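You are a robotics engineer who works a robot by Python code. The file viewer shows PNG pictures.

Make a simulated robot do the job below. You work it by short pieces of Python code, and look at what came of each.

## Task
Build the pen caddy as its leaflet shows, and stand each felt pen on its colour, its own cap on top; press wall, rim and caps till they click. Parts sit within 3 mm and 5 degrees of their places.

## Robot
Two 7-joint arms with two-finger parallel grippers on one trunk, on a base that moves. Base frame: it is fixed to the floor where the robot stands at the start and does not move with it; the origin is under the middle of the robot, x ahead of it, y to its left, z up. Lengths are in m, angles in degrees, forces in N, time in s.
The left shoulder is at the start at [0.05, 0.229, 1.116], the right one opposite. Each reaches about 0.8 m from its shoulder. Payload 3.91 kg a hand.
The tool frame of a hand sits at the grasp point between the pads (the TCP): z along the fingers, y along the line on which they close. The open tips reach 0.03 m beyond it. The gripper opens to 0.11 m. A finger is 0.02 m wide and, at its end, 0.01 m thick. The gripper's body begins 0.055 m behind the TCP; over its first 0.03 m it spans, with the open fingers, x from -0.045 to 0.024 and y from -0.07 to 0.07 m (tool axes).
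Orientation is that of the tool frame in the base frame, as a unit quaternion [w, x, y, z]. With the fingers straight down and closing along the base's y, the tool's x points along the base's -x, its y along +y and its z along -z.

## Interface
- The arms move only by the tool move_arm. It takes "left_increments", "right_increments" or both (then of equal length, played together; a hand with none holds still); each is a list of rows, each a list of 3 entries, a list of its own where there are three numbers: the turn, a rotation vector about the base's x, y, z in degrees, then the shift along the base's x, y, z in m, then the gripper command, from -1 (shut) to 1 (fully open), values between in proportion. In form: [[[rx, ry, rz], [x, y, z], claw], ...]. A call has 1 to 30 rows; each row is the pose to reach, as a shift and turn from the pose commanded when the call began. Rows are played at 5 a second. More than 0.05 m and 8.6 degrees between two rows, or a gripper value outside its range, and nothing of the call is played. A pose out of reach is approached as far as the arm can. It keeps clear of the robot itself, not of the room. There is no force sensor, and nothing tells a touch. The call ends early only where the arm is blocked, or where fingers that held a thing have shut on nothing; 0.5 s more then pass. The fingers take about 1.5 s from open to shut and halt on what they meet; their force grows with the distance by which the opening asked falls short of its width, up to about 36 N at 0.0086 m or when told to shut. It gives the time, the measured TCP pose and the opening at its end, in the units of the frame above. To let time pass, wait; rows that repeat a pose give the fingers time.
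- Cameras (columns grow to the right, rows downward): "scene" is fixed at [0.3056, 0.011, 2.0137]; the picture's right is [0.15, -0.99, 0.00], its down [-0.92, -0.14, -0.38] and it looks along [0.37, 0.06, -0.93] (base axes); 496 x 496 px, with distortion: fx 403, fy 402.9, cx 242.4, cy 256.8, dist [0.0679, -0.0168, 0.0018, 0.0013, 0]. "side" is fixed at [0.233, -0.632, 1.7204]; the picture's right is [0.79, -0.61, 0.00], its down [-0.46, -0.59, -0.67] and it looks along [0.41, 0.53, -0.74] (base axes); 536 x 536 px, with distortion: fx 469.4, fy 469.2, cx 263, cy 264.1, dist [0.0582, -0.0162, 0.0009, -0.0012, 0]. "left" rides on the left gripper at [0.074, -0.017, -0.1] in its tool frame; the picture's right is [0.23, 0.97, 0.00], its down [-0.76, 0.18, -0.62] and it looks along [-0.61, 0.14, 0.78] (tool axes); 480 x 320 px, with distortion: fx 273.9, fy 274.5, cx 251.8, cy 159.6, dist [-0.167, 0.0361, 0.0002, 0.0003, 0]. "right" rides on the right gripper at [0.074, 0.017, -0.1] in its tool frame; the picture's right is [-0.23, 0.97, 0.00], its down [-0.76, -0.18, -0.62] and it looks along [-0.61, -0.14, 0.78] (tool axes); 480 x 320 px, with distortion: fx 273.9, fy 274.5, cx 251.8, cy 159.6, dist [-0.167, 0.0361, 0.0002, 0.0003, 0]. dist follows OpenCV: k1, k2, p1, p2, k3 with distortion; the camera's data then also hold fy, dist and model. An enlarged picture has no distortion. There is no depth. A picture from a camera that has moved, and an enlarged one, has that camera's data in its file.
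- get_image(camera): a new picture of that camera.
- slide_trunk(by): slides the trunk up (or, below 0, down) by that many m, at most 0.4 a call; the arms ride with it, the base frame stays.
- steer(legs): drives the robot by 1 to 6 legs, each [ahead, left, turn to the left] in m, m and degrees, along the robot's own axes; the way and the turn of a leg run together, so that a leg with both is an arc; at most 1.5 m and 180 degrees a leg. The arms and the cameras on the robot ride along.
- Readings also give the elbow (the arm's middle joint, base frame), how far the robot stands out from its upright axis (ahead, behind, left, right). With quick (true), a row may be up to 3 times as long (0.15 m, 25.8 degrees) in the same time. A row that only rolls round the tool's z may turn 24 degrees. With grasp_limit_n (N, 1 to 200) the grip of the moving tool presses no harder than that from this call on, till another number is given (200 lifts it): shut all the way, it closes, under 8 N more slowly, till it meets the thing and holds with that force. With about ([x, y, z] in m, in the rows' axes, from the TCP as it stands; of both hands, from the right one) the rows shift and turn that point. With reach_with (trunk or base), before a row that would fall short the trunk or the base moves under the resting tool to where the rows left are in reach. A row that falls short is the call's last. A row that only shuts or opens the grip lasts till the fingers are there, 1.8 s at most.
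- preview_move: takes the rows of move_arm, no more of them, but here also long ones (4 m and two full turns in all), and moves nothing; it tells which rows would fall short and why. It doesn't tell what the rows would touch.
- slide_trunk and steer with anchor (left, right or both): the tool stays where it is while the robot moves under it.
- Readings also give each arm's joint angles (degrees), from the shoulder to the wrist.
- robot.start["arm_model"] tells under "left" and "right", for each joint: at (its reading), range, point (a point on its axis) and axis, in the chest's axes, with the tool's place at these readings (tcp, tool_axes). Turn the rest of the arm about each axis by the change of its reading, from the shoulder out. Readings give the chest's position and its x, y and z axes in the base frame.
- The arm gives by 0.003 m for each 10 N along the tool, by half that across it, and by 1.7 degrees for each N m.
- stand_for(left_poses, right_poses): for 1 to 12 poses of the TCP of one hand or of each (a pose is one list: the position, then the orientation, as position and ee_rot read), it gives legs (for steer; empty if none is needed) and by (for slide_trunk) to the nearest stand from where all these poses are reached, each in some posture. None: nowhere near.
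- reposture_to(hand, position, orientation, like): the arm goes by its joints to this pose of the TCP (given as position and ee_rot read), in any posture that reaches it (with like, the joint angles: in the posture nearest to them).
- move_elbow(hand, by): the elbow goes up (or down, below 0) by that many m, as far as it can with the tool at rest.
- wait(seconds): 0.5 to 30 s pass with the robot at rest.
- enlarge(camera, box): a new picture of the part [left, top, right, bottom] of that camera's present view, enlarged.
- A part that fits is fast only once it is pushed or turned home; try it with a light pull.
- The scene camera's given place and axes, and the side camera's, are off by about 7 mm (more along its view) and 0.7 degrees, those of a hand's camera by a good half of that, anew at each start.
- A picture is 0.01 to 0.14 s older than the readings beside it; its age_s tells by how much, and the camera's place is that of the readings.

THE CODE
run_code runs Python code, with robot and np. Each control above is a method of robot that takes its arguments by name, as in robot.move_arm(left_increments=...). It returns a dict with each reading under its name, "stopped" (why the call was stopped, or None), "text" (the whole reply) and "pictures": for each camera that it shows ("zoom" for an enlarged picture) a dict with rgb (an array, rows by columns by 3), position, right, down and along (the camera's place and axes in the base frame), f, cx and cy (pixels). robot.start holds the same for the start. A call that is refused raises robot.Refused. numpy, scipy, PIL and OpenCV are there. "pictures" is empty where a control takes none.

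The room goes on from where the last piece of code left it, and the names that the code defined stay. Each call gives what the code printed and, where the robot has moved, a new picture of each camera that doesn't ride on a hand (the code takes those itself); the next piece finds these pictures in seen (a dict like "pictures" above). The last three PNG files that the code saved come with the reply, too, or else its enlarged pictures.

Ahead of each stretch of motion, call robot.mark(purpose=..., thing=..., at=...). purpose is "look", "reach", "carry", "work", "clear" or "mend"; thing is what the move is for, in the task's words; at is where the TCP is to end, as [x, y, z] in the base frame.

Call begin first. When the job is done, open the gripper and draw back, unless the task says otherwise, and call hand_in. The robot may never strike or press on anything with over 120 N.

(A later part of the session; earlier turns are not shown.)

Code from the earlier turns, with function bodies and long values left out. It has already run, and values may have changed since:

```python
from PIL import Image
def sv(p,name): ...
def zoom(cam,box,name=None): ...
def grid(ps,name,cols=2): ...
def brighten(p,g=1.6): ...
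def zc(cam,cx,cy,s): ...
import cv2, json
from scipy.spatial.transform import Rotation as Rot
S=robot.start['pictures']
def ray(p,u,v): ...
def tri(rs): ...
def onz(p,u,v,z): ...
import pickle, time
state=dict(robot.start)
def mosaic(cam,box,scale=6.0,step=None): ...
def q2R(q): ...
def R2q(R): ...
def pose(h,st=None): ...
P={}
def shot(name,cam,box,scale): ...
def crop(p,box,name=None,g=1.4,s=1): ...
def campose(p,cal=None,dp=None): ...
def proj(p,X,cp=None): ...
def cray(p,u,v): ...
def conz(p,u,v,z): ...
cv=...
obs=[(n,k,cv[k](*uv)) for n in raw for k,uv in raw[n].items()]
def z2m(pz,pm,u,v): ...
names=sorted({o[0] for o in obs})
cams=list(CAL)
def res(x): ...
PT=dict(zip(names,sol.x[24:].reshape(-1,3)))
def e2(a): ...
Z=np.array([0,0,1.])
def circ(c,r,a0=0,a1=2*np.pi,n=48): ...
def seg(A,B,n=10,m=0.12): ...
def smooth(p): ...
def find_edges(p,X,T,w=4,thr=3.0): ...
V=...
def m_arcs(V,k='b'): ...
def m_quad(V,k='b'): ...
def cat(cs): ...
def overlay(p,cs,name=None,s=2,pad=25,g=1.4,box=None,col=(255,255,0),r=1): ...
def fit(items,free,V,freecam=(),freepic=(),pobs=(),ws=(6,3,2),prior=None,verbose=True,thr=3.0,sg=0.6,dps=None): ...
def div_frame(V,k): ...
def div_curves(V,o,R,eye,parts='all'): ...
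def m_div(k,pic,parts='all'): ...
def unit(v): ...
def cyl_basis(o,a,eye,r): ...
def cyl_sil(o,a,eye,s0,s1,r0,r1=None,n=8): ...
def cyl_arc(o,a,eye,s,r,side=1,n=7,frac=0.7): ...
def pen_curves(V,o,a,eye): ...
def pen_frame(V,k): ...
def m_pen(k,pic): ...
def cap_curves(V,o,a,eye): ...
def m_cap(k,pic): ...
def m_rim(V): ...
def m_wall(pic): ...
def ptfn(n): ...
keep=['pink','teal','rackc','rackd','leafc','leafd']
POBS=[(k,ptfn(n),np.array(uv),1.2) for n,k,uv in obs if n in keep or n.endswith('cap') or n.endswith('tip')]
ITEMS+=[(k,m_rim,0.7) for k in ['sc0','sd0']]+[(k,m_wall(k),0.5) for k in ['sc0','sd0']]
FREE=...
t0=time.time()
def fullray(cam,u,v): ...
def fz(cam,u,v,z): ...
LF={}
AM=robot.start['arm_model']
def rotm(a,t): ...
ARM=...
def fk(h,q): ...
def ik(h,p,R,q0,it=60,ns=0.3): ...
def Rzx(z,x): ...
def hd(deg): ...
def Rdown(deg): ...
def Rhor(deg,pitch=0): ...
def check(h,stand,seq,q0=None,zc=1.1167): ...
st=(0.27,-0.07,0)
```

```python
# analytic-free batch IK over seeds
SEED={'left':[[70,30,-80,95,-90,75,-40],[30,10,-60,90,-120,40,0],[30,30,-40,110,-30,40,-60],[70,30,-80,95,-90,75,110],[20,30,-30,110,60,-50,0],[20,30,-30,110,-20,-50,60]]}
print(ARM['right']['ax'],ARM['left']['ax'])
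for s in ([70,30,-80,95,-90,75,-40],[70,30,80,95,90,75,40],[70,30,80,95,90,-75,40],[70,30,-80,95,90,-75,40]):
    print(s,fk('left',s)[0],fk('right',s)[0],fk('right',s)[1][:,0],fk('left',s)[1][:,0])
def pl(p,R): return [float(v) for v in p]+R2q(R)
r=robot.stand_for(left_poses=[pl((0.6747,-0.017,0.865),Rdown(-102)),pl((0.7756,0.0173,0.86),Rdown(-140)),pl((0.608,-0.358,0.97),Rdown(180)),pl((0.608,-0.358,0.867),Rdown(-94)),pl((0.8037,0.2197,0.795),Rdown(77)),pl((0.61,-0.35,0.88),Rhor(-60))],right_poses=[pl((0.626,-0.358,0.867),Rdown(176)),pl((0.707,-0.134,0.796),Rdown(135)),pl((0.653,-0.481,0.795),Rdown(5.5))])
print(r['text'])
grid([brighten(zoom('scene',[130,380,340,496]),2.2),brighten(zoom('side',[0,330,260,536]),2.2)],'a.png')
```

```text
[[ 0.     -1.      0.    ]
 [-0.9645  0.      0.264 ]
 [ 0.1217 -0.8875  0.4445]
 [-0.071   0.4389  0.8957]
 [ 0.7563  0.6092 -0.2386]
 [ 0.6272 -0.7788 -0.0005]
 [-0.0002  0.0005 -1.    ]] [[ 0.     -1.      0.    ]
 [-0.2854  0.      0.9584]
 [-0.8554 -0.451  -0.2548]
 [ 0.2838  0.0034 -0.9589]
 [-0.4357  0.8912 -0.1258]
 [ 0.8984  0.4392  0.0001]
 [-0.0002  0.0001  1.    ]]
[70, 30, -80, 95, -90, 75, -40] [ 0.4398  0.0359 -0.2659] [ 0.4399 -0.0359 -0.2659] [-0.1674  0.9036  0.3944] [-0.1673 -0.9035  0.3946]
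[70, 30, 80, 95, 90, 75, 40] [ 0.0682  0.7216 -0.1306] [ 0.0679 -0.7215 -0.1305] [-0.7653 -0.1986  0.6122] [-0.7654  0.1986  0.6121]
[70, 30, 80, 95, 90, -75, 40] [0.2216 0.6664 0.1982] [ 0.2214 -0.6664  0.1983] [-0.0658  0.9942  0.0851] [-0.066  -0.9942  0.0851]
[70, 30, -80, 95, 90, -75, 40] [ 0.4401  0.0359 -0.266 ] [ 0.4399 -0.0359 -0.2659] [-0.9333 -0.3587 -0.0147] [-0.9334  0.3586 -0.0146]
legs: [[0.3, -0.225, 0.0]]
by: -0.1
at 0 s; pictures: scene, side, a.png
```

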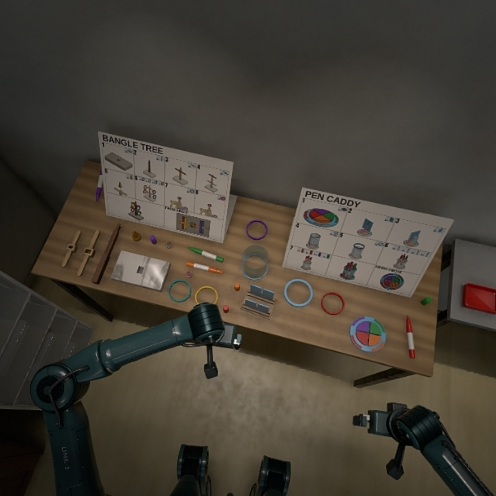

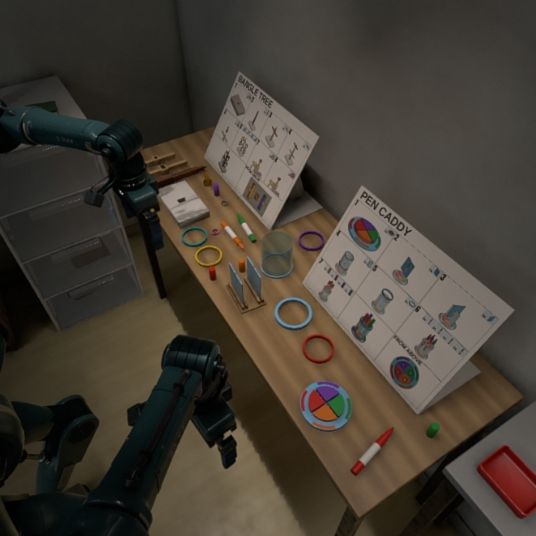

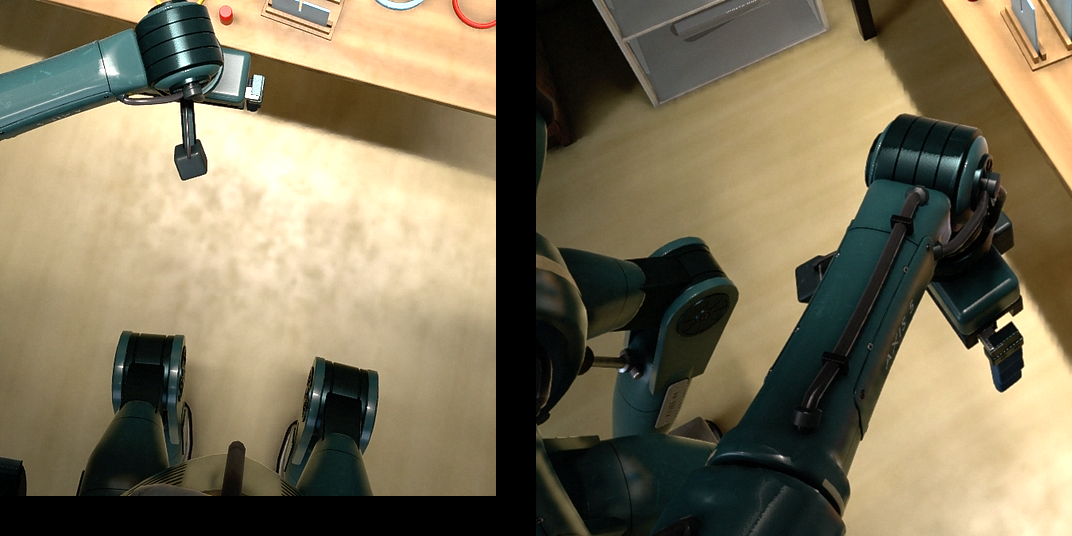

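```python
import warnings; warnings.filterwarnings('ignore')
print('knee',tri([fullray('scene',193,458),fullray('side',78,405)]))
p0,R0_,pts0,axs0=fk('left',np.zeros(7)); print(p0,R0_,pts0,axs0,sep='\n')
MIR=np.diag([1,-1,1.])
SH=pts0[1]; EL=pts0[3]; WR=pts0[5]
q4s=np.linspace(8,150,600); 
wd=np.array([np.linalg.norm(EL+rotm(axs0[3],np.radians(a))@(WR-EL)-SH) for a in q4s])
def axn(a):
    i=int(np.abs(a).argmax()); return 'XYZ'[i],np.sign(a[i])
SEQ1=''.join(axn(a)[0] for a in axs0[:3]); SG1=np.array([axn(a)[1] for a in axs0[:3]])
SEQ2=''.join(axn(a)[0] for a in axs0[4:]); SG2=np.array([axn(a)[1] for a in axs0[4:]])
print(SEQ1,SG1,SEQ2,SG2)
RNG=ARM['left']['rng']
wrap=lambda a:(a+180)%360-180
def ik_all(h,p,R,n=72):
    if h=='right': p=MIR@p; R=MIR@R@MIR
    W=p-0.19*R[:,2]; d=np.linalg.norm(W-SH)
    if d>wd[0] or d<wd[-1]: return np.zeros((0,7)),np.zeros(0),np.zeros((0,3))
    q4=np.interp(-d,-wd,q4s); R4=rotm(axs0[3],np.radians(q4)); w0=unit(EL+R4@(WR-EL)-SH); w=unit(W-SH)
    c=np.cross(w0,w); Ra=Rot.from_rotvec(unit(c)*np.arctan2(np.linalg.norm(c),w0@w))
    Rs=Rot.from_rotvec(np.linspace(-np.pi,np.pi,n,endpoint=False)[:,None]*w)*Ra
    a=Rs.as_euler(SEQ1,True); b=((Rs*Rot.from_matrix(R4)).inv()*Rot.from_matrix(R@R0_.T)).as_euler(SEQ2,True)
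    a2=wrap(np.c_[a[:,0]+180,180-a[:,1],a[:,2]+180]); b2=wrap(np.c_[b[:,0]+180,-b[:,1],b[:,2]+180])
    Q=np.concatenate([np.c_[A*SG1,np.full(n,q4),B*SG2] for A in (a,a2) for B in (b,b2)])
    E=np.tile(SH+Rs.apply(EL-SH),(4,1))
    if h=='right': E=E@MIR
    M=np.minimum(Q-RNG[:,0],RNG[:,1]-Q); M[:,3]=np.minimum(M[:,3],(Q[:,3]-15)*0.7)
    return Q,M.min(1),E
def best(h,stand,p,R,zc=1.1167):
    Rb=rotm(Z,np.radians(stand[2])); c=np.array([stand[0],stand[1],zc])
    Q,M,E=ik_all(h,Rb.T@(np.array(p,float)-c),Rb.T@R)
    if not len(M): return -50,None,None
    M=np.where(E[:,2]+zc>0.90,M,-50); i=M.argmax(); return M[i],Q[i],Rb@E[i]+c
KP=[('left','d1 pick',(0.6276,-0.007,0.865),Rdown(-102)),('left','d1 put',(0.608,-0.358,0.867),Rdown(-94)),('left','wall',(0.7756,0.0173,0.86),Rdown(-140)),('left','wall up',(0.608,-0.358,0.97),Rdown(180)),
('left','open',(0.742,0.143,0.795),Rdown(-96)),('left','gpen',(0.8037,0.2197,0.795),Rdown(77)),('left','put',(0.61,-0.35,0.88),Rhor(-55)),('left','pcap',(0.817,0.366,0.81),Rdown(200)),('left','capput',(0.625,-0.343,0.95),Rdown(-139)),('left','ocapput',(0.591,-0.372,0.95),Rdown(-139)),
('right','d2 put',(0.626,-0.358,0.867),Rdown(176)),('right','d2 up',(0.626,-0.358,0.97),Rdown(176)),('right','rim',(0.707,-0.134,0.796),Rdown(-135)),('right','gcap',(0.7366,-0.531,0.805),Rdown(-90)),('right','rpen',(0.653,-0.481,0.795),Rdown(5.5)),('right','rput',(0.57,-0.34,0.88),Rhor(0)),('right','rput45',(0.57,-0.36,0.88),Rhor(50)),('right','d1pick',(0.6276,-0.007,0.865),Rdown(-102))]
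print([k[1] for k in KP])
for st in [(0.25,-0.2,0),(0.28,-0.2,0),(0.3,-0.225,0),(0.27,-0.25,0),(0.25,-0.15,-15),(0.25,-0.2,-15),(0.27,-0.12,-20),(0.25,-0.1,-30),(0.27,-0.18,-8),(0.27,-0.14,-15),(0.25,-0.15,-25),(0.23,-0.15,-20)]:
    print(st,[int(best(h,st,p,R)[0]) for h,n,p,R in KP])
```

```text
knee (array([0.1785, 0.1338, 0.5056]), [0.006519437618672472, 0.006519437618672488])
[ 0.05    0.229  -0.8001]
[[-1.     -0.0002  0.    ]
 [-0.0002  1.     -0.0001]
 [-0.     -0.0001 -1.    ]]
[[ 0.05    0.1646  0.    ]
 [ 0.05    0.229   0.    ]
 [ 0.05    0.2289 -0.093 ]
 [ 0.0699  0.229  -0.31  ]
 [ 0.0499  0.2289 -0.406 ]
 [ 0.0499  0.229  -0.6101]
 [ 0.0499  0.229  -0.6651]]
[[ 0.     -1.      0.    ]
 [ 1.      0.      0.0001]
 [-0.0001  0.      1.    ]
 [ 0.     -1.      0.0001]
 [-0.0001  0.0001  1.    ]
 [ 0.0001 -1.      0.    ]
 [-0.      0.0001  1.    ]]
YXZ [-1.  1.  1.] ZYZ [ 1. -1.  1.]
['d1 pick', 'd1 put', 'wall', 'wall up', 'open', 'gpen', 'put', 'pcap', 'capput', 'ocapput', 'd2 put', 'd2 up', 'rim', 'gcap', 'rpen', 'rput', 'rput45', 'd1pick']
(0.25, -0.2, 0) [22, 10, 38, 10, 42, 29, 33, -50, 13, 7, 23, 23, 23, 42, 33, 7, 12, 2]
(0.28, -0.2, 0) [16, 10, 37, 10, 42, 37, 30, 7, 13, 7, 17, 16, 25, 41, 26, 6, 9, 3]
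(0.3, -0.225, 0) [11, 14, 38, 14, 43, 39, 24, 8, 17, 11, 14, 14, 21, 41, 22, 7, 7, -1]
(0.27, -0.25, 0) [18, 19, 39, 19, 44, 29, 25, -50, 22, 17, 22, 22, 14, 41, 28, 11, 8, -8]
(0.25, -0.15, -15) [11, 19, 37, 19, 42, 43, 32, 26, 22, 16, 36, 35, 11, 35, 43, 10, 23, -5]
(0.25, -0.2, -15) [10, 28, 36, 28, 45, 41, 24, 13, 30, 25, 37, 37, 1, 38, 40, 13, 20, -17]
(0.27, -0.12, -20) [5, 19, 35, 19, 32, 44, 32, 38, 22, 16, 36, 35, 12, 33, 42, 10, 26, -3]
(0.25, -0.1, -30) [3, 29, 32, 29, 30, 49, 30, 40, 32, 26, 39, 35, -2, 3, 39, 17, 38, -12]
(0.27, -0.18, -8) [12, 15, 38, 15, 44, 42, 29, 20, 19, 12, 25, 25, 17, 41, 36, 7, 15, -2]
(0.27, -0.14, -15) [8, 16, 37, 16, 36, 45, 32, 32, 20, 13, 31, 30, 15, 39, 42, 8, 21, -2]
(0.25, -0.15, -25) [4, 31, 35, 31, 35, 49, 25, 30, 34, 28, 39, 36, -3, 23, 41, 15, 30, -17]
(0.23, -0.15, -20) [11, 26, 36, 26, 43, 44, 30, 23, 29, 23, 39, 37, 0, 23, 41, 15, 29, -13]
at 0 s; pictures: none, as the robot has not moved
```

```python
def upd(r):
    for k,v in r.items():
        if k not in ('pictures',): state[k]=v
    return r
def leg_to(x,y,hdg):
    x0,y0,h0=state['robot x, y, heading']; d=rotm(Z,np.radians(h0)).T@np.array([x-x0,y-y0,0]); th=np.radians(hdg-h0)
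    if abs(th)>1e-3:
        s,c=np.sin(th)/th,(1-np.cos(th))/th; d=np.linalg.solve([[s,-c],[c,s]],d[:2])
    return [float(d[0]),float(d[1]),float(hdg-h0)]
robot.mark(purpose='reach',thing='first divider',at=[0.72,-0.197,1.05])
r=upd(robot.steer(legs=[leg_to(0.24,-0.165,-15)]))
print(r['text'])
```

```text
time: 2.3
left_position: [0.7178, -0.1959, 1.0504]
left_ee_rot: [0.0, 0.129, 0.992, 0.001]
left_gripper_width: 0.1099
left_joint angles: [106.6, 26.8, -90.2, 89.8, -75.2, 97.2, -116.0]
left_elbow: [0.641, 0.0931, 1.1969]
right_position: [0.4886, -0.5739, 0.9981]
right_ee_rot: [0.0, 0.129, 0.992, 0.0]
right_gripper_width: 0.11
right_joint angles: [-15.3, 117.4, 17.8, 123.7, 112.8, -76.2, 38.8]
right_elbow: [0.213, -0.675, 1.2545]
trunk travel left (down, up): [-0.336, 0.167]
robot x, y, heading: [0.2366, -0.1632, -15.0]
stands out: [0.517, 0.295, 0.41, 0.576]
chest position: [0.2381, -0.1641, 1.1164]
chest axes: [[0.9661, -0.2583, -0.0002], [0.2583, 0.9661, 0.0001], [0.0001, -0.0001, 1.0]]
at 2 s; pictures: scene, side
```

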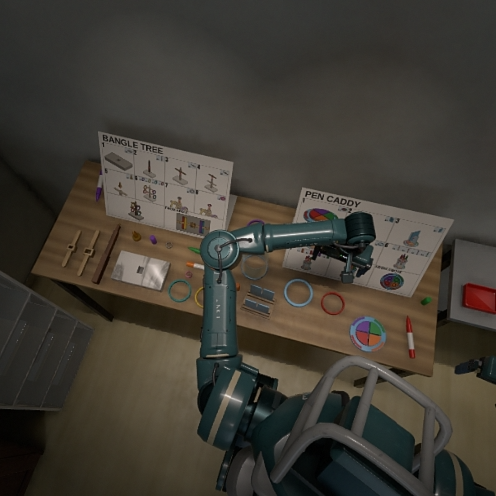

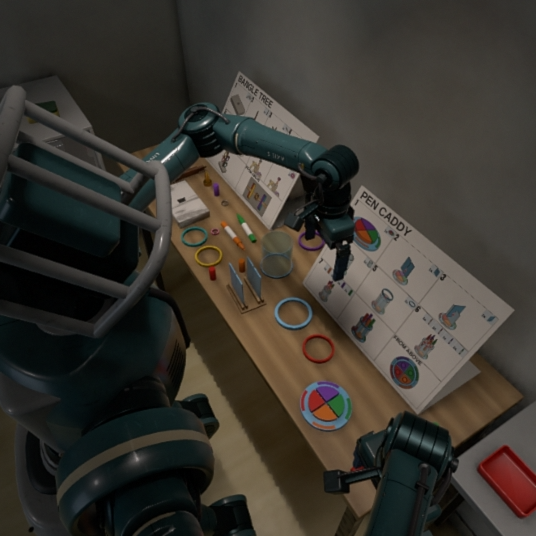

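```python
LOG=[dict((k,v) for k,v in robot.start.items() if k not in('pictures','arm_model','text'))]
def upd(r):
    for k,v in r.items():
        if k not in ('pictures',): state[k]=v
    LOG.append({k:v for k,v in state.items() if k not in('pictures','arm_model','text')})
    return r
upd(r)
def fkw(h,st=None):
    st=st or state
    p,R,_,_=fk(h,np.array(st[h+'_joint angles'])); Rc=np.array(st['chest axes']).T
    return np.array(st['chest position'])+Rc@p,Rc@R
for s in LOG:
    for h in ['left','right']: print(h,fkw(h,s)[0],pose(h,s)[0],np.degrees(Rot.from_matrix(fkw(h,s)[1]@pose(h,s)[1].T).as_rotvec()))
shot('l1','left',[0,0,480,260],3); shot('r1','right',[0,0,480,260],3)
for k,h in [('l0','L'),('l1','L'),('r0','R'),('r1','R')]:
    p=P[k]; t,R=p[h]; print(k,R.T@(p['position']-t),(R.T@np.array([p['right'],p['down'],p['along']]).T).T.ravel())
crop(P['l1'],[0,0,3000,3000],'a.png');crop(P['r1'],[0,0,3000,3000],'b.png'); print(P['l1']['rgb'].shape)
```

```text
left [0.4721 0.092  1.0513] [0.4717 0.0933 1.0506] [-0.0711 -0.0048  0.076 ]
right [ 0.3477 -0.3318  1.0007] [ 0.3475 -0.331   0.9997] [0.0954 0.0025 0.0525]
left [ 0.718  -0.1966  1.0509] [ 0.7178 -0.1959  1.0504] [-0.1573 -0.0612 -0.0618]
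right [ 0.4881 -0.5739  1.0003] [ 0.4886 -0.5739  0.9981] [ 0.0999 -0.0144 -0.0978]
l0 [ 0.0739 -0.0177 -0.0999] [ 0.2278  0.9737 -0.0005 -0.7621  0.1779 -0.6225 -0.6061  0.1421  0.7826]
l1 [ 0.0736 -0.0167 -0.101 ] [ 0.2253  0.9743  0.0012 -0.7615  0.1769 -0.6234 -0.6077  0.1396  0.7818]
r0 [ 0.0742  0.0165 -0.1005] [-0.2259  0.9741  0.0005 -0.7616 -0.1763 -0.6236 -0.6074 -0.1413  0.7817]
r1 [ 0.0753  0.018  -0.1005] [-0.2304  0.9731 -0.0006 -0.7617 -0.1807 -0.6224 -0.6057 -0.1429  0.7828]
(963, 1750, 3)
at 2 s; pictures: a.png, b.png
```

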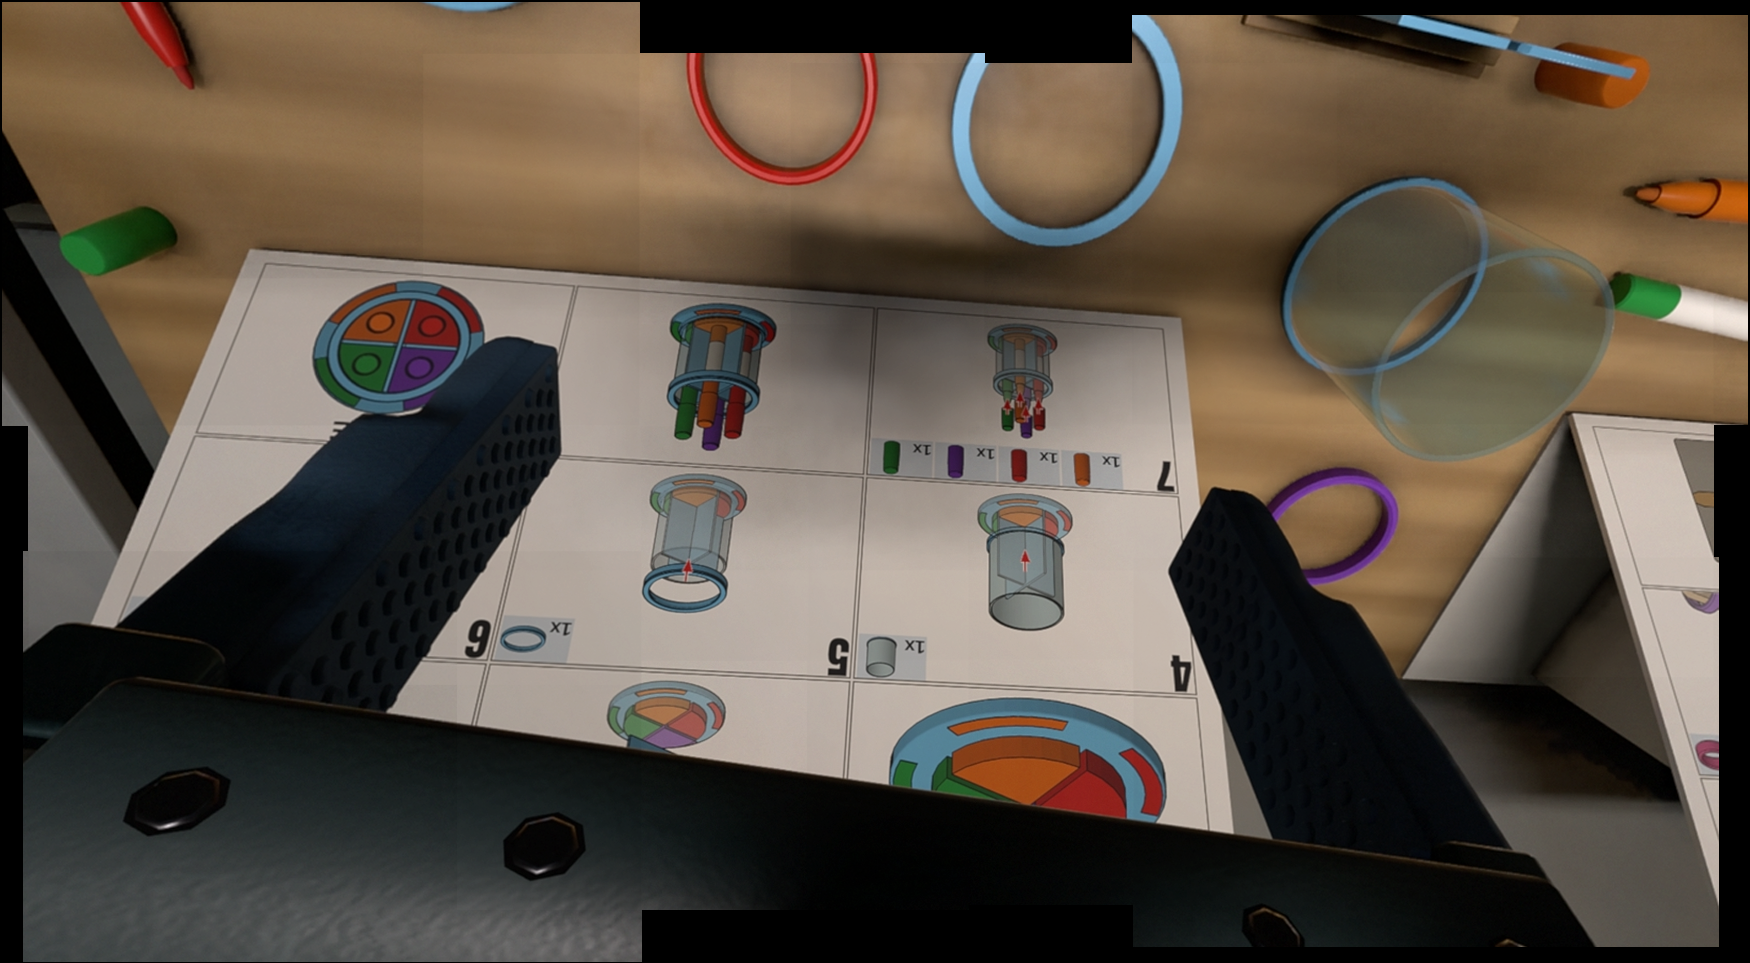

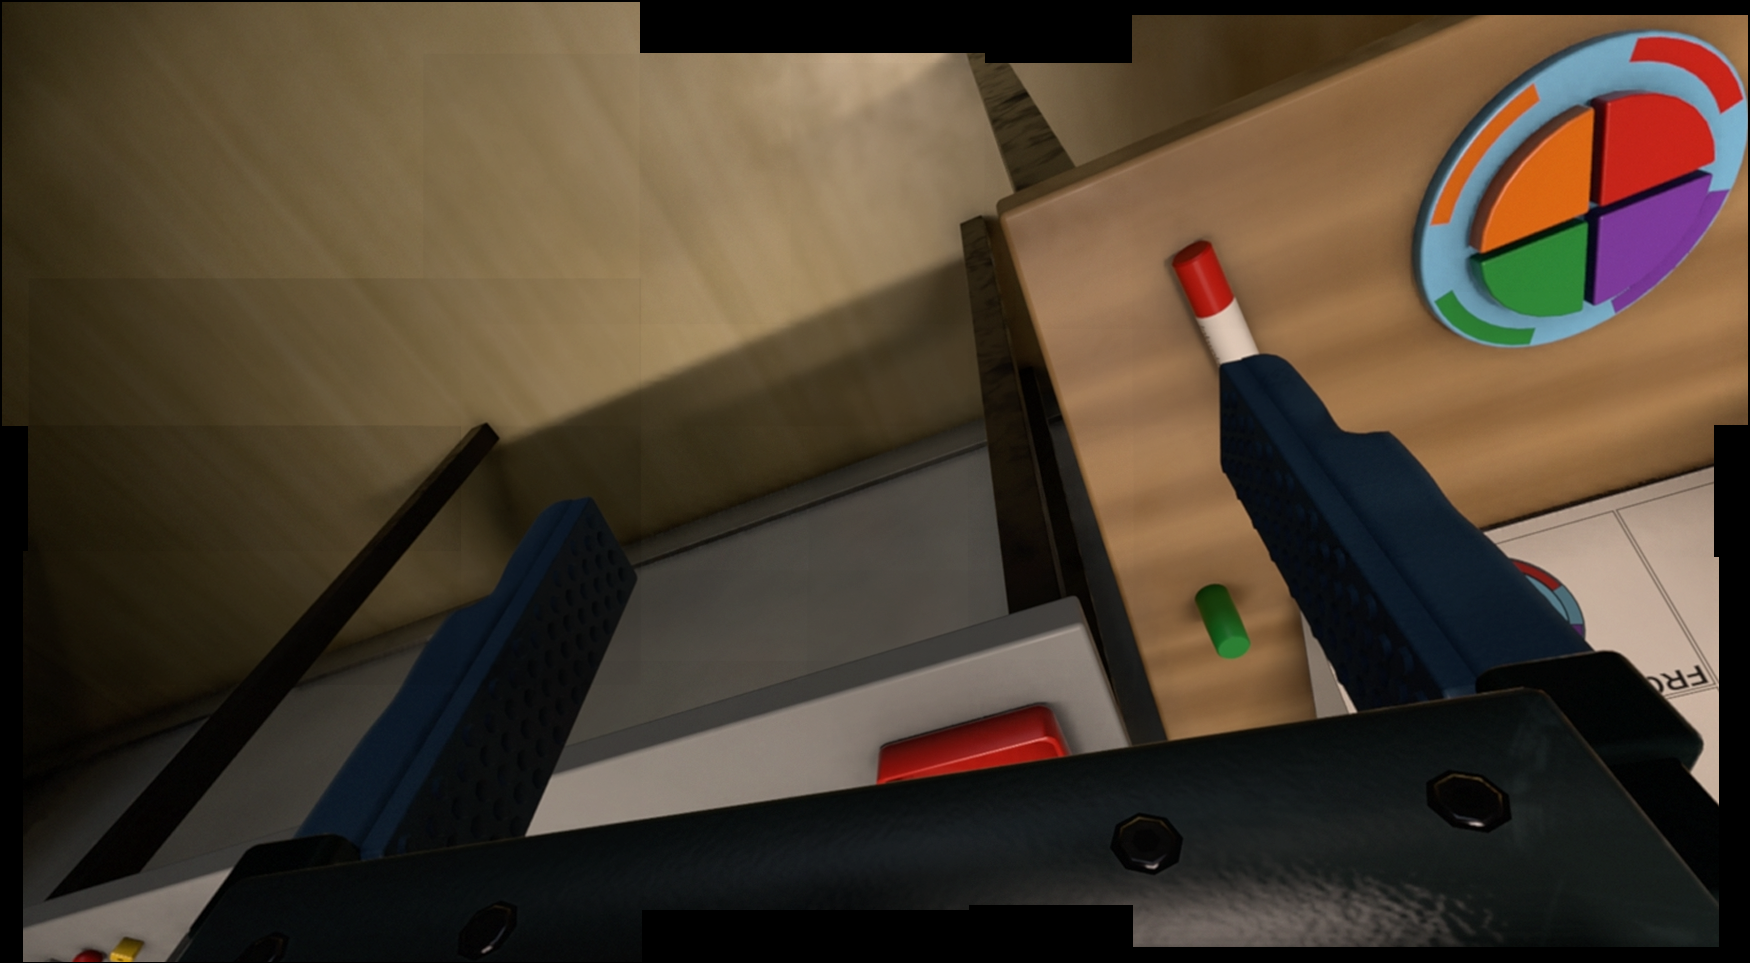

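```python
def rawcam(p):
    R=np.array([p['right'],p['down'],p['along']],float).T; U,_,Vt=np.linalg.svd(R); return np.array(p['position'],float),U@Vt
for a,b in [('l0','r0'),('l1','r1')]:
    (o1,R1),(o2,R2)=rawcam(P[a]),rawcam(P[b]); print(o1,o2,R1.T@(o2-o1),np.degrees(Rot.from_matrix(R1.T@R2).as_rotvec()),R1[2],R2[2])
NEW=[('l1',m_rim,0.7),('l1',m_wall('l1'),0.5),('l1',m_cap('cg','l1')),('r1',m_cap('cg','r1')),('r1',m_arcs),('r1',m_quad,0.5)]
grid([overlay(P[it[0]],it[1](V),s=400) for it in NEW],'a.png',3)
# leaflet: rectified 'from above'
o=LF['pBL']; ex=unit(LF['pBR']-LF['pBL']); ey=unit(LF['pTL']-LF['pBL']); ey=unit(ey-ex*(ex@ey))
pz=zc('side',404,368,70); pz['cam']='side'
xs=np.arange(0.29,0.41,0.00015); ys=np.arange(0.10,0.0,-0.00015)
G=o+xs[None,:,None]*ex+ys[:,None,None]*ey; uv=proj(pz,G).astype(np.float32)
Image.fromarray(np.clip(cv2.remap(pz['rgb'],uv[...,0],uv[...,1],cv2.INTER_CUBIC)*1.6,0,255).astype(np.uint8)).save('b.png')
pz=zc('side',335,230,110); sv(brighten(pz,2.2),'c.png')
```

```text
[0.3978 0.0756 1.1505] [ 0.2733 -0.3145  1.1002] [-0.3515 -0.1956 -0.0915] [ -0.0784 -16.3818  20.4744] [ 0.0005  0.6225 -0.7826] [-0.0005  0.6236 -0.7817]
[ 0.6424 -0.1934  1.1514] [ 0.4204 -0.5372  1.0986] [-0.3506 -0.1978 -0.0906] [  0.076  -16.42    20.5975] [ 0.0008  0.6236 -0.7817] [ 0.0006  0.6223 -0.7828]
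at 2 s; pictures: a.png, b.png, c.png
```

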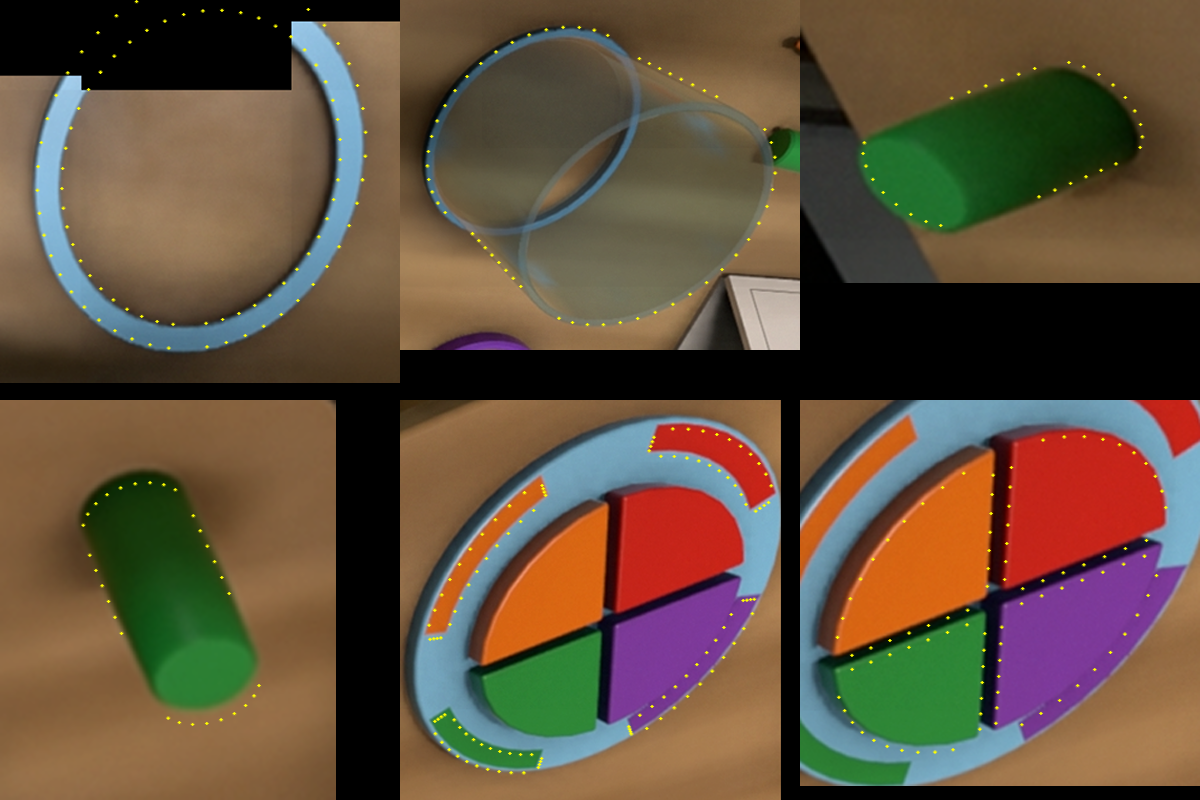

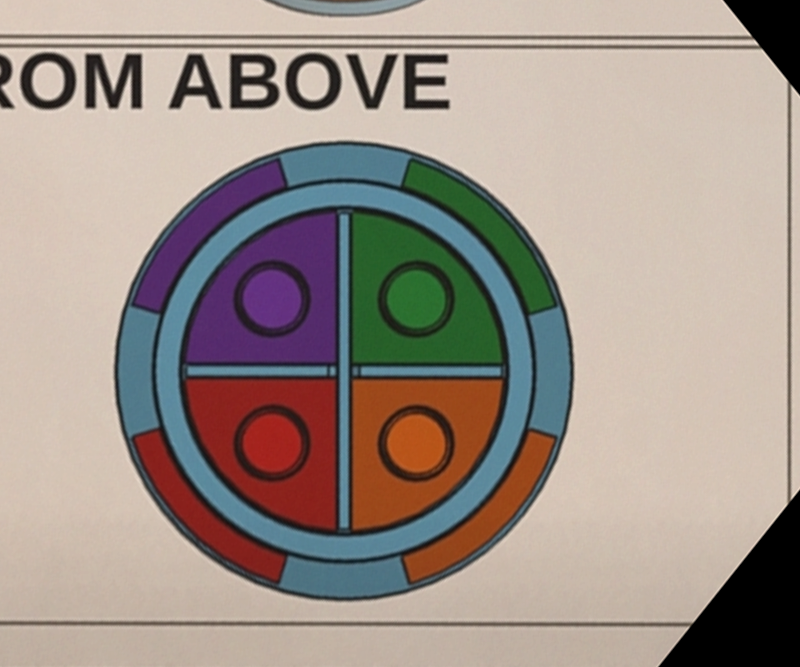

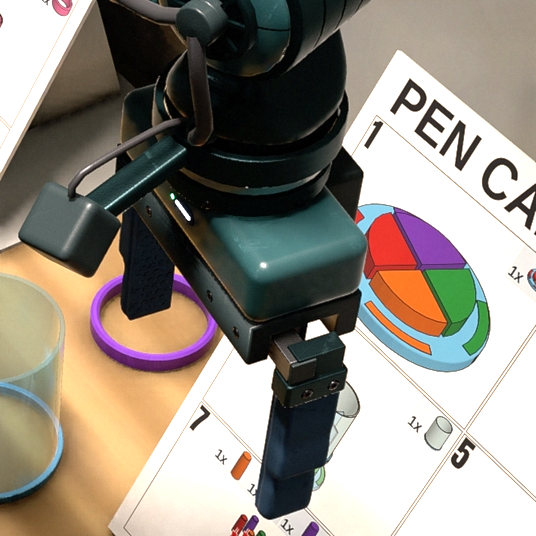

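```python
def ortho(R):
    U,_,Vt=np.linalg.svd(R); return U@Vt
MOUNT={'left':(np.array([0.0742,-0.0172,-0.1004]),ortho(np.array([[0.2272,0.9738,0],[-0.7617,0.1778,-0.623],[-0.6067,0.1415,0.7822]]).T)),
       'right':(np.array([0.0742,0.0172,-0.1004]),ortho(np.array([[-0.2272,0.9738,0],[-0.7617,-0.1778,-0.623],[-0.6067,-0.1415,0.7822]]).T))}
EPOCH=[0,1]   # LOG indices where a new stand begins
def chest(i=None):
    i=len(LOG)-1 if i is None else i
    a=max(e for e in EPOCH if e<=i); b=min([e for e in EPOCH if e>i]+[len(LOG)])
    L=LOG[a:b]; yaw=np.mean([np.arctan2(s['chest axes'][0][1],s['chest axes'][0][0]) for s in L]); Rc=rotm(Z,yaw)
    tz=lambda s:s['trunk travel left (down, up)'][1]
    c=np.mean([np.array(s['chest position'])+Z*(tz(s)-tz(LOG[i])) for s in L],0)
    return c,Rc
def tool(h,i=None,w=0.2):
    i=len(LOG)-1 if i is None else i
    s=LOG[i]; c,Rc=chest(i); p,R,_,_=fk(h,np.array(s[h+'_joint angles'])); pm,Rm=pose(h,s)
    return (1-w)*(c+Rc@p)+w*pm, ortho((1-w)*Rc@R+w*Rm)
def setpic(p):
    if p['cam'] in MOUNT and 'log' in p:
        p.setdefault('raw',rawcam(p)); t,R=tool(p['cam'],p['log']); mo,mR=MOUNT[p['cam']]
        o=0.85*(t+R@mo)+0.15*p['raw'][0]; Rc=ortho(0.85*R@mR+0.15*p['raw'][1])
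        p.update(position=o,right=Rc[:,0],down=Rc[:,1],along=Rc[:,2])
for k,i in [('l0',0),('r0',0),('l1',1),('r1',1)]: P[k]['log']=i; setpic(P[k])
def intool(k):
    p=P[k]; mo,mR=MOUNT[p['cam']]
    P[k+'T']=dict(rgb=p['rgb'],f=p['f'],cx=p['cx'],cy=p['cy'],cam=p['cam'],position=mo,right=mR[:,0],down=mR[:,1],along=mR[:,2]); return k+'T'
def shot(name,cam,box,scale):
    p=mosaic(cam,box,scale); p['name']=name; p['log']=len(LOG)-1; P[name]=p; setpic(p)
    if cam in MOUNT: intool(name)
    return p
for k in ['l0','r0','l1','r1']: intool(k)
V.update(fx=0.01,fz=0.03,ftap=0.0,fy=0.0)
def m_fing(width):
    def fn(V):
        out=[]
        for s in (-1,1):
            y=s*(width/2+V['fy'])
            out.append(seg(np.array([V['fx'],y,V['fz']]),np.array([-V['fx'],y,V['fz']]),10))
            out.append(seg(np.array([-V['fx'],y,V['fz']]),np.array([-V['fx']-V['ftap']*0.05,y,V['fz']-0.05]),20,0.04))
        return out
    return fn
for k,uvs in [('l1T',[(557,347),(561,459),(388,708),(1211,489),(1168,571),(1272,836),(290,660),(1375,830)]),('r1T',[(1220,363),(1221,466),(1350,710),(591,497),(638,577),(526,832),(1445,690),(385,850)])]:
    for uv in uvs:
        o,d=cray(P[k],*uv); y=0.055*np.sign(d[1]); print(k,uv,o+d*(y-o[1])/d[1])
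grid([overlay(P[k],m_fing(0.11)(V),s=1200,g=2.5,pad=80) for k in ['l1T','r1T']],'a.png',1)
```

```text
l1T (557, 347) [ 0.0172 -0.055   0.0138]
l1T (561, 459) [-0.001  -0.055   0.0134]
l1T (388, 708) [-0.     -0.055  -0.0392]
l1T (1211, 489) [0.0073 0.055  0.0319]
l1T (1168, 571) [-0.0121  0.055   0.0316]
l1T (1272, 836) [-0.012   0.055  -0.0297]
l1T (290, 660) [ 0.017  -0.055  -0.0493]
l1T (1375, 830) [ 0.0054  0.055  -0.0405]
r1T (1220, 363) [0.008  0.055  0.0299]
r1T (1221, 466) [-0.0124  0.055   0.0299]
r1T (1350, 710) [-0.0144  0.055  -0.0288]
r1T (591, 497) [ 0.0127 -0.055   0.0205]
r1T (638, 577) [-0.0058 -0.055   0.0208]
r1T (526, 832) [-0.0059 -0.055  -0.0354]
r1T (1445, 690) [ 0.008   0.055  -0.0465]
r1T (385, 850) [ 0.0126 -0.055  -0.0502]
at 2 s; pictures: a.png
```

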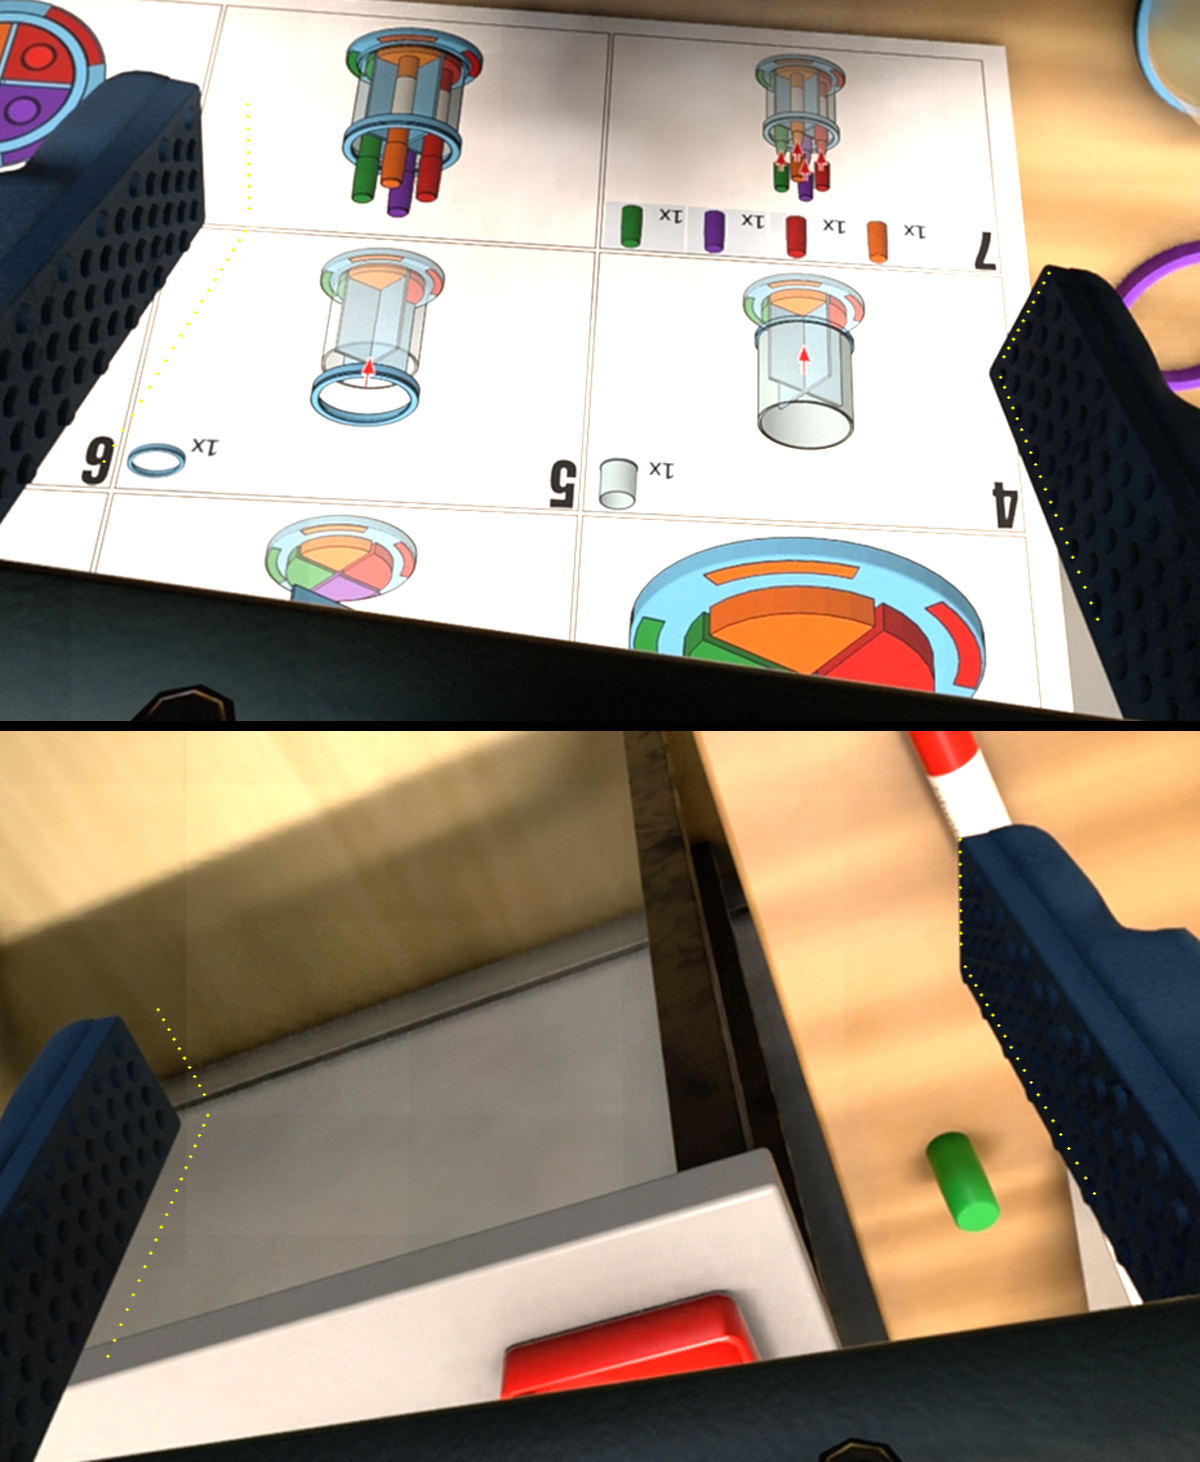

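```python
V.update(fx0=0.0)
def fc(sx,sy,width): return lambda V:np.array([V['fx0']+sx*V['fx'],sy*(width/2+V['fy']),V['fz']])
FOBS=[('l1T',fc(1,-1,0.11),np.array((557,347)),1.5),('l1T',fc(-1,-1,0.11),np.array((561,459)),1.5),('l1T',fc(1,1,0.11),np.array((1211,488)),1.5),('l1T',fc(-1,1,0.11),np.array((1168,571)),1.5),
('r1T',fc(1,1,0.11),np.array((1220,363)),1.5),('r1T',fc(-1,1,0.11),np.array((1221,466)),1.5),('r1T',fc(1,-1,0.11),np.array((591,497)),1.5),('r1T',fc(-1,-1,0.11),np.array((638,577)),1.5)]
POBS+=[('l1',ptfn('otip'),np.array((1636,194)),1.5),('l1',ptfn('rtip'),np.array((192,88)),1.5),('l1',ptfn('gcap'),np.array((84,254)),1.0),('r1',ptfn('gcap'),np.array((1233,646)),1.0)]
PRI={'fx0':(0,0.001),'fz':(0.03,0.0015),'fx':(0.01,0.0007)}
ITEMS+=NEW; FREE+=['fx0','fx','fy','fz']
HP=['l0','r0','l1','r1']
fit(NEW,[],V,freepic=['l1','r1'],ws=(8,4),dps=np.array([.003]*3+[.005]*3),verbose=False)
sol=fit(ITEMS,FREE,V,freecam=cams,freepic=HP,pobs=POBS+FOBS,ws=(3,2),prior=PRI)
for k in HP: print(k,P[k]['dp']*1e3)
for k,fn,uv,s in FOBS: print(proj(P[k],fn(V))-uv)
```

```text
z0=0.7624(2.09), bx=0.6081(1.32), by=-0.3555(0.41), byaw=-0.0702(0.88), hb=0.0083(0.13), hq=0.0179(0.13), rq=0.0381(0.06), g=0.0019(0.03), r1=0.0463(0.06), r2=0.0532(0.07), aa=0.4848(0.44), dW=0.0757(0.11), dT=0.0025(0.05), dsw=0.0036(0.07), dsd=0.0463(0.28), pr=0.0081(0.03), ps2=0.0751(0.10), pL=0.1299(0.25), cH=0.0395(0.13), crt=0.0080(0.07), cr=0.0087(0.02), wx=0.7760(1.54), wy=0.0200(0.40), wH=0.0946(0.31), wr=0.0418(0.09), wfr=0.0442(0.15), wfh=0.0056(0.40), rx=0.7072(1.45), ry=-0.1315(0.32), rH=0.0118(0.17), rro=0.0458(0.07), rri=0.0389(0.06), dnx=0.6279(1.41), dny=-0.0046(0.32), dnz=0.8617(2.04), dnyaw=1.3620(1.38), dnlean=-0.0232(2.10), dfx=0.6757(1.45), dfy=-0.0147(0.33), dfz=0.8599(2.03), dfyaw=1.3624(1.43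), dflean=0.0335(2.15), pox=0.7536(1.61), poy=0.2437(0.55), poyaw=-1.6782(3.24), pgx=0.7816(1.61), pgy=0.1267(0.50), pgyaw=1.3391(3.44), pr_x=0.5552(1.28), pr_y=-0.4882(0.54), pr_yaw=0.0963(2.37), ppx=1.0644(2.06), ppy=0.6132(1.22), ppyaw=-3.0347(7.71), cox=0.6940(1.49), coy=0.0657(0.39), cr_x=0.6168(1.42), cr_y=0.0904(0.38), cpx=0.8175(1.71), cpy=0.3697(0.74), cgx=0.7367(1.43), cgy=-0.5286(0.61), fx0=-0.0001(0.84), fx=0.0099(0.18), fy=0.0016(0.78), fz=0.0293(1.32)
scene [ 8.2789 -1.1914 -9.8715 -4.2074 10.843   5.134 ] +- [0.84 1.57 1.68 0.99 0.68 0.78]
side [-4.3285  1.0612  2.5379 -0.9253 -3.167   0.4229] +- [1.32 1.19 1.3  0.58 0.85 0.72]
left [ 4.266  -0.9583  3.9933 -2.063   8.4778  2.3739] +- [0.26 1.   1.96 1.   0.9  0.78]
right [ 4.2046 -2.1459 -0.6719 -3.7154  0.3326  0.4407] +- [0.3  0.99 1.95 0.9  0.92 0.81]
sc0:112/112 0.08; sd0:112/112 0.10; r0:105/112 0.11; sc0:93/96 0.26; sd0:96/96 0.32; r0:91/96 0.47; sc0:71/71 0.16; sc0:71/71 0.10; sd0:58/59 0.16; sd0:59/59 0.37; l0:33/71 0.43; l0:47/71 0.17; sc0:30/30 0.13; sd0:30/30 0.17; l0:30/30 0.09; sc0:30/30 0.16; sd0:30/30 0.08; l0:30/30 0.09; sc0:30/30 0.24; sd0:30/30 0.07; r0:30/30 0.20; sc0:24/30 0.06; sc0:30/30 0.23; sd0:30/30 0.19; l0:30/30 0.38; sc0:30/30 0.28; sd0:30/30 0.14; l0:30/30 0.18; sc0:30/30 0.20; sd0:30/30 0.11; l0:30/30 0.14; sc0:30/30 0.11; sd0:30/30 0.16; sc0:96/96 0.17; sd0:96/96 0.14; sc0:55/56 0.18; sd0:56/56 0.15; l1:72/96 0.29; l1:56/56 0.20; l1:30/30 0.20; r1:30/30 0.30; r1:107/112 0.17; r1:92/96 0.32
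points rms 0.8357143163133556
l0 [ 0.0418  0.1176  0.0108 -0.3433  0.0372 -0.5683]
r0 [-0.0839 -0.0417  0.0499  0.2392 -0.2875 -0.0762]
l1 [ 0.0494 -0.2212  0.0846  0.3632  0.1547  0.6162]
r1 [ 0.0145  0.172  -0.1178 -0.4218  0.1799  0.1149]
[-0.6401  2.4166]
[ 0.0441 -2.9048]
[ 1.3808 -0.651 ]
[-0.6743  1.3048]
[-0.1102  0.2297]
[-0.2033 -1.0377]
[ 0.4516 -1.0321]
[0.4646 0.9641]
at 2 s; pictures: none, as the robot has not moved
```

```python
from scipy.spatial.transform import Slerp
CMD={}
def sync(h=None):
    for a in ([h] if h else ['left','right']):
        p,R=tool(a); CMD[a]=[p,R,CMD[a][2] if a in CMD else 0.11]
sync()
def ang(Ra,Rb): return np.degrees(Rot.from_matrix(Ra.T@Rb).magnitude())
def W(p=None,R=None,g=None,v=0.22,w=38,t=0): return dict(p=p,R=R,g=g,v=v,w=w,t=t)
def knots(h,wps):
    p,R,g=CMD[h]; T=[0.];ps=[p];Rs=[R];gs=[g]
    for k in wps:
        p2=p if k['p'] is None else np.array(k['p'],float); R2=R if k['R'] is None else k['R']; g2=g if k['g'] is None else k['g']
        T.append(T[-1]+max(np.linalg.norm(p2-p)/k['v'],ang(R,R2)/k['w'],k['t'],0.02)); ps.append(p2);Rs.append(R2);gs.append(g2); p,R,g=p2,R2,g2
    return np.array(T),np.array(ps),Rs,np.array(gs)
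def plan(paths,blend=0.4):
    K={h:knots(h,w) for h,w in paths.items()}
    Tm=max(k[0][-1] for k in K.values()); blend=min(blend,Tm); n=max(1,int(np.ceil((Tm+blend)/0.2-1e-6))); out={}
    for h,(T,ps,Rs,gs) in K.items():
        T=T*(n*0.2-blend)/T[-1]; sl=Slerp(T,Rot.from_matrix(np.array(Rs))); L=[]
        for i in range(1,n+1):
            ts=np.clip(i*0.2-np.linspace(0,blend,15),0,T[-1])
            L.append((np.array([np.interp(ts,T,ps[:,j]).mean() for j in range(3)]),sl(ts).mean().as_matrix(),np.interp(ts,T,gs).mean()))
        out[h]=L
    return out
def rows(h,L):
    p,R,g=CMD[h]
    return [[[float(x) for x in np.degrees(Rot.from_matrix(R2@R.T).as_rotvec())],[float(x) for x in p2-p],float(np.clip(2*g2/0.11-1,-1,1))] for p2,R2,g2 in L]
def preview(**paths):
    pl_=plan(paths); n=len(next(iter(pl_.values()))); idx=np.unique(np.linspace(0,n-1,min(n,30)).round().astype(int))
    r=robot.preview_move(**{h+'_increments':rows(h,[L[i] for i in idx]) for h,L in pl_.items()}); print(n,'rows:',r['text']); return r
def report(hs):
    for h in hs:
        p,R=tool(h); pm,Rm=pose(h)
        print(h,'cmd',CMD[h][0],'fk-cmd mm',np.round((tool(h,w=0)[0]-CMD[h][0])*1e3,1),'read-cmd',np.round((pm-CMD[h][0])*1e3,1),'rot',np.round(np.degrees(Rot.from_matrix(R@CMD[h][1].T).as_rotvec()),2),'w',state[h+'_gripper_width'],'q',state[h+'_joint angles'],'elbow',state[h+'_elbow'])
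    print('t',state['time'],'trunk',state['trunk travel left (down, up)'],'stopped',state['stopped'])
def go(blend=0.4,limit=None,**paths):
    pl_=plan(paths,blend); n=len(next(iter(pl_.values()))); k=int(np.ceil(n/30)); cuts=np.linspace(0,n,k+1).round().astype(int)
    for a,b in zip(cuts[:-1],cuts[1:]):
        kw={h+'_increments':rows(h,L[a:b]) for h,L in pl_.items()}
        if limit: kw['grasp_limit_n']=limit
        r=upd(robot.move_arm(**kw))
        for h,L in pl_.items(): CMD[h]=list(L[b-1])
        bad=r['stopped'] or any(np.linalg.norm(pose(h)[0]-CMD[h][0])>0.02 for h in pl_)
        if bad:
            print('!!',r['text']); report(paths); [sync(h) for h in paths]; raise RuntimeError('move stopped')
    report(paths); return r
def grip(h,g,limit=None,n=1):
    kw={h+'_increments':[[[0,0,0],[0,0,0],float(2*g/0.11-1)]]*n}
    if limit: kw['grasp_limit_n']=limit
    r=upd(robot.move_arm(**kw)); CMD[h][2]=g; report([h]); return r
def mark(pu,th,at): robot.mark(purpose=pu,thing=th,at=[float(x) for x in at])
sol=fit(ITEMS,FREE,V,freecam=cams,freepic=HP,pobs=POBS+FOBS,ws=(7,4,2),prior=PRI,verbose=False)
o,Rd=div_frame(V,'dn'); print(o,V['dnlean'],V['dfz'],V['dsd'])
R1=Rdown(np.degrees(V['dnyaw'])-180); p1=np.array([o[0]+0.0006,o[1],0.915])
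wp=[W(p1+[0.01,-0.02,0.05],R1,0.024),W(p1)]
r=preview(left=wp); print(r.keys())
```

```text
[ 0.6277 -0.0045  0.8629] -0.028101835855191475 0.8593269218016328 0.047660776993200045
16 rows: every row is in reach
dict_keys(['stopped', 'text', 'every row is in reach', 'pictures'])
at 2 s; pictures: scene, side
```

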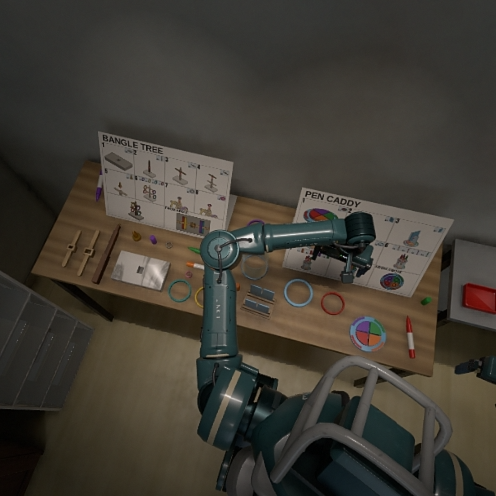

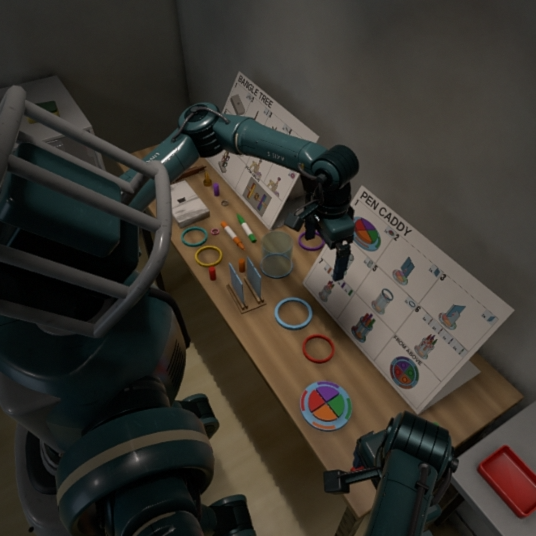

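```python
mark('reach','first divider',[o[0],o[1],0.858])
go(left=wp)
shot('l2','left',[0,0,480,260],2.5)
V.update(dfz=V['dnz'],dflean=0.02,dfx=0.6750,dfy=-0.0145)
k='l2'
overlay(P[k],m_div('dn',k)(V)+m_div('df',k)(V)+m_wall(k)(V)+m_cap('co',k)(V)+m_cap('cr_',k)(V)+m_pen('po',k)(V)+m_pen('pg',k)(V),'a.png',s=1,box=[0,0,1500,900])
```

```text
left cmd [ 0.6283 -0.0045  0.915 ] fk-cmd mm [-1.5 -1.  -0.9] read-cmd [-1.2 -1.4 -2. ] rot [-0.06 -0.12 -0.14] w 0.0253 q [100.4, 68.5, -104.1, 131.9, -90.2, 84.1, -24.2] elbow [0.5447, 0.2831, 1.1312]
t 5.9 trunk [-0.336, 0.167] stopped None
at 6 s; pictures: scene, side, a.png
```

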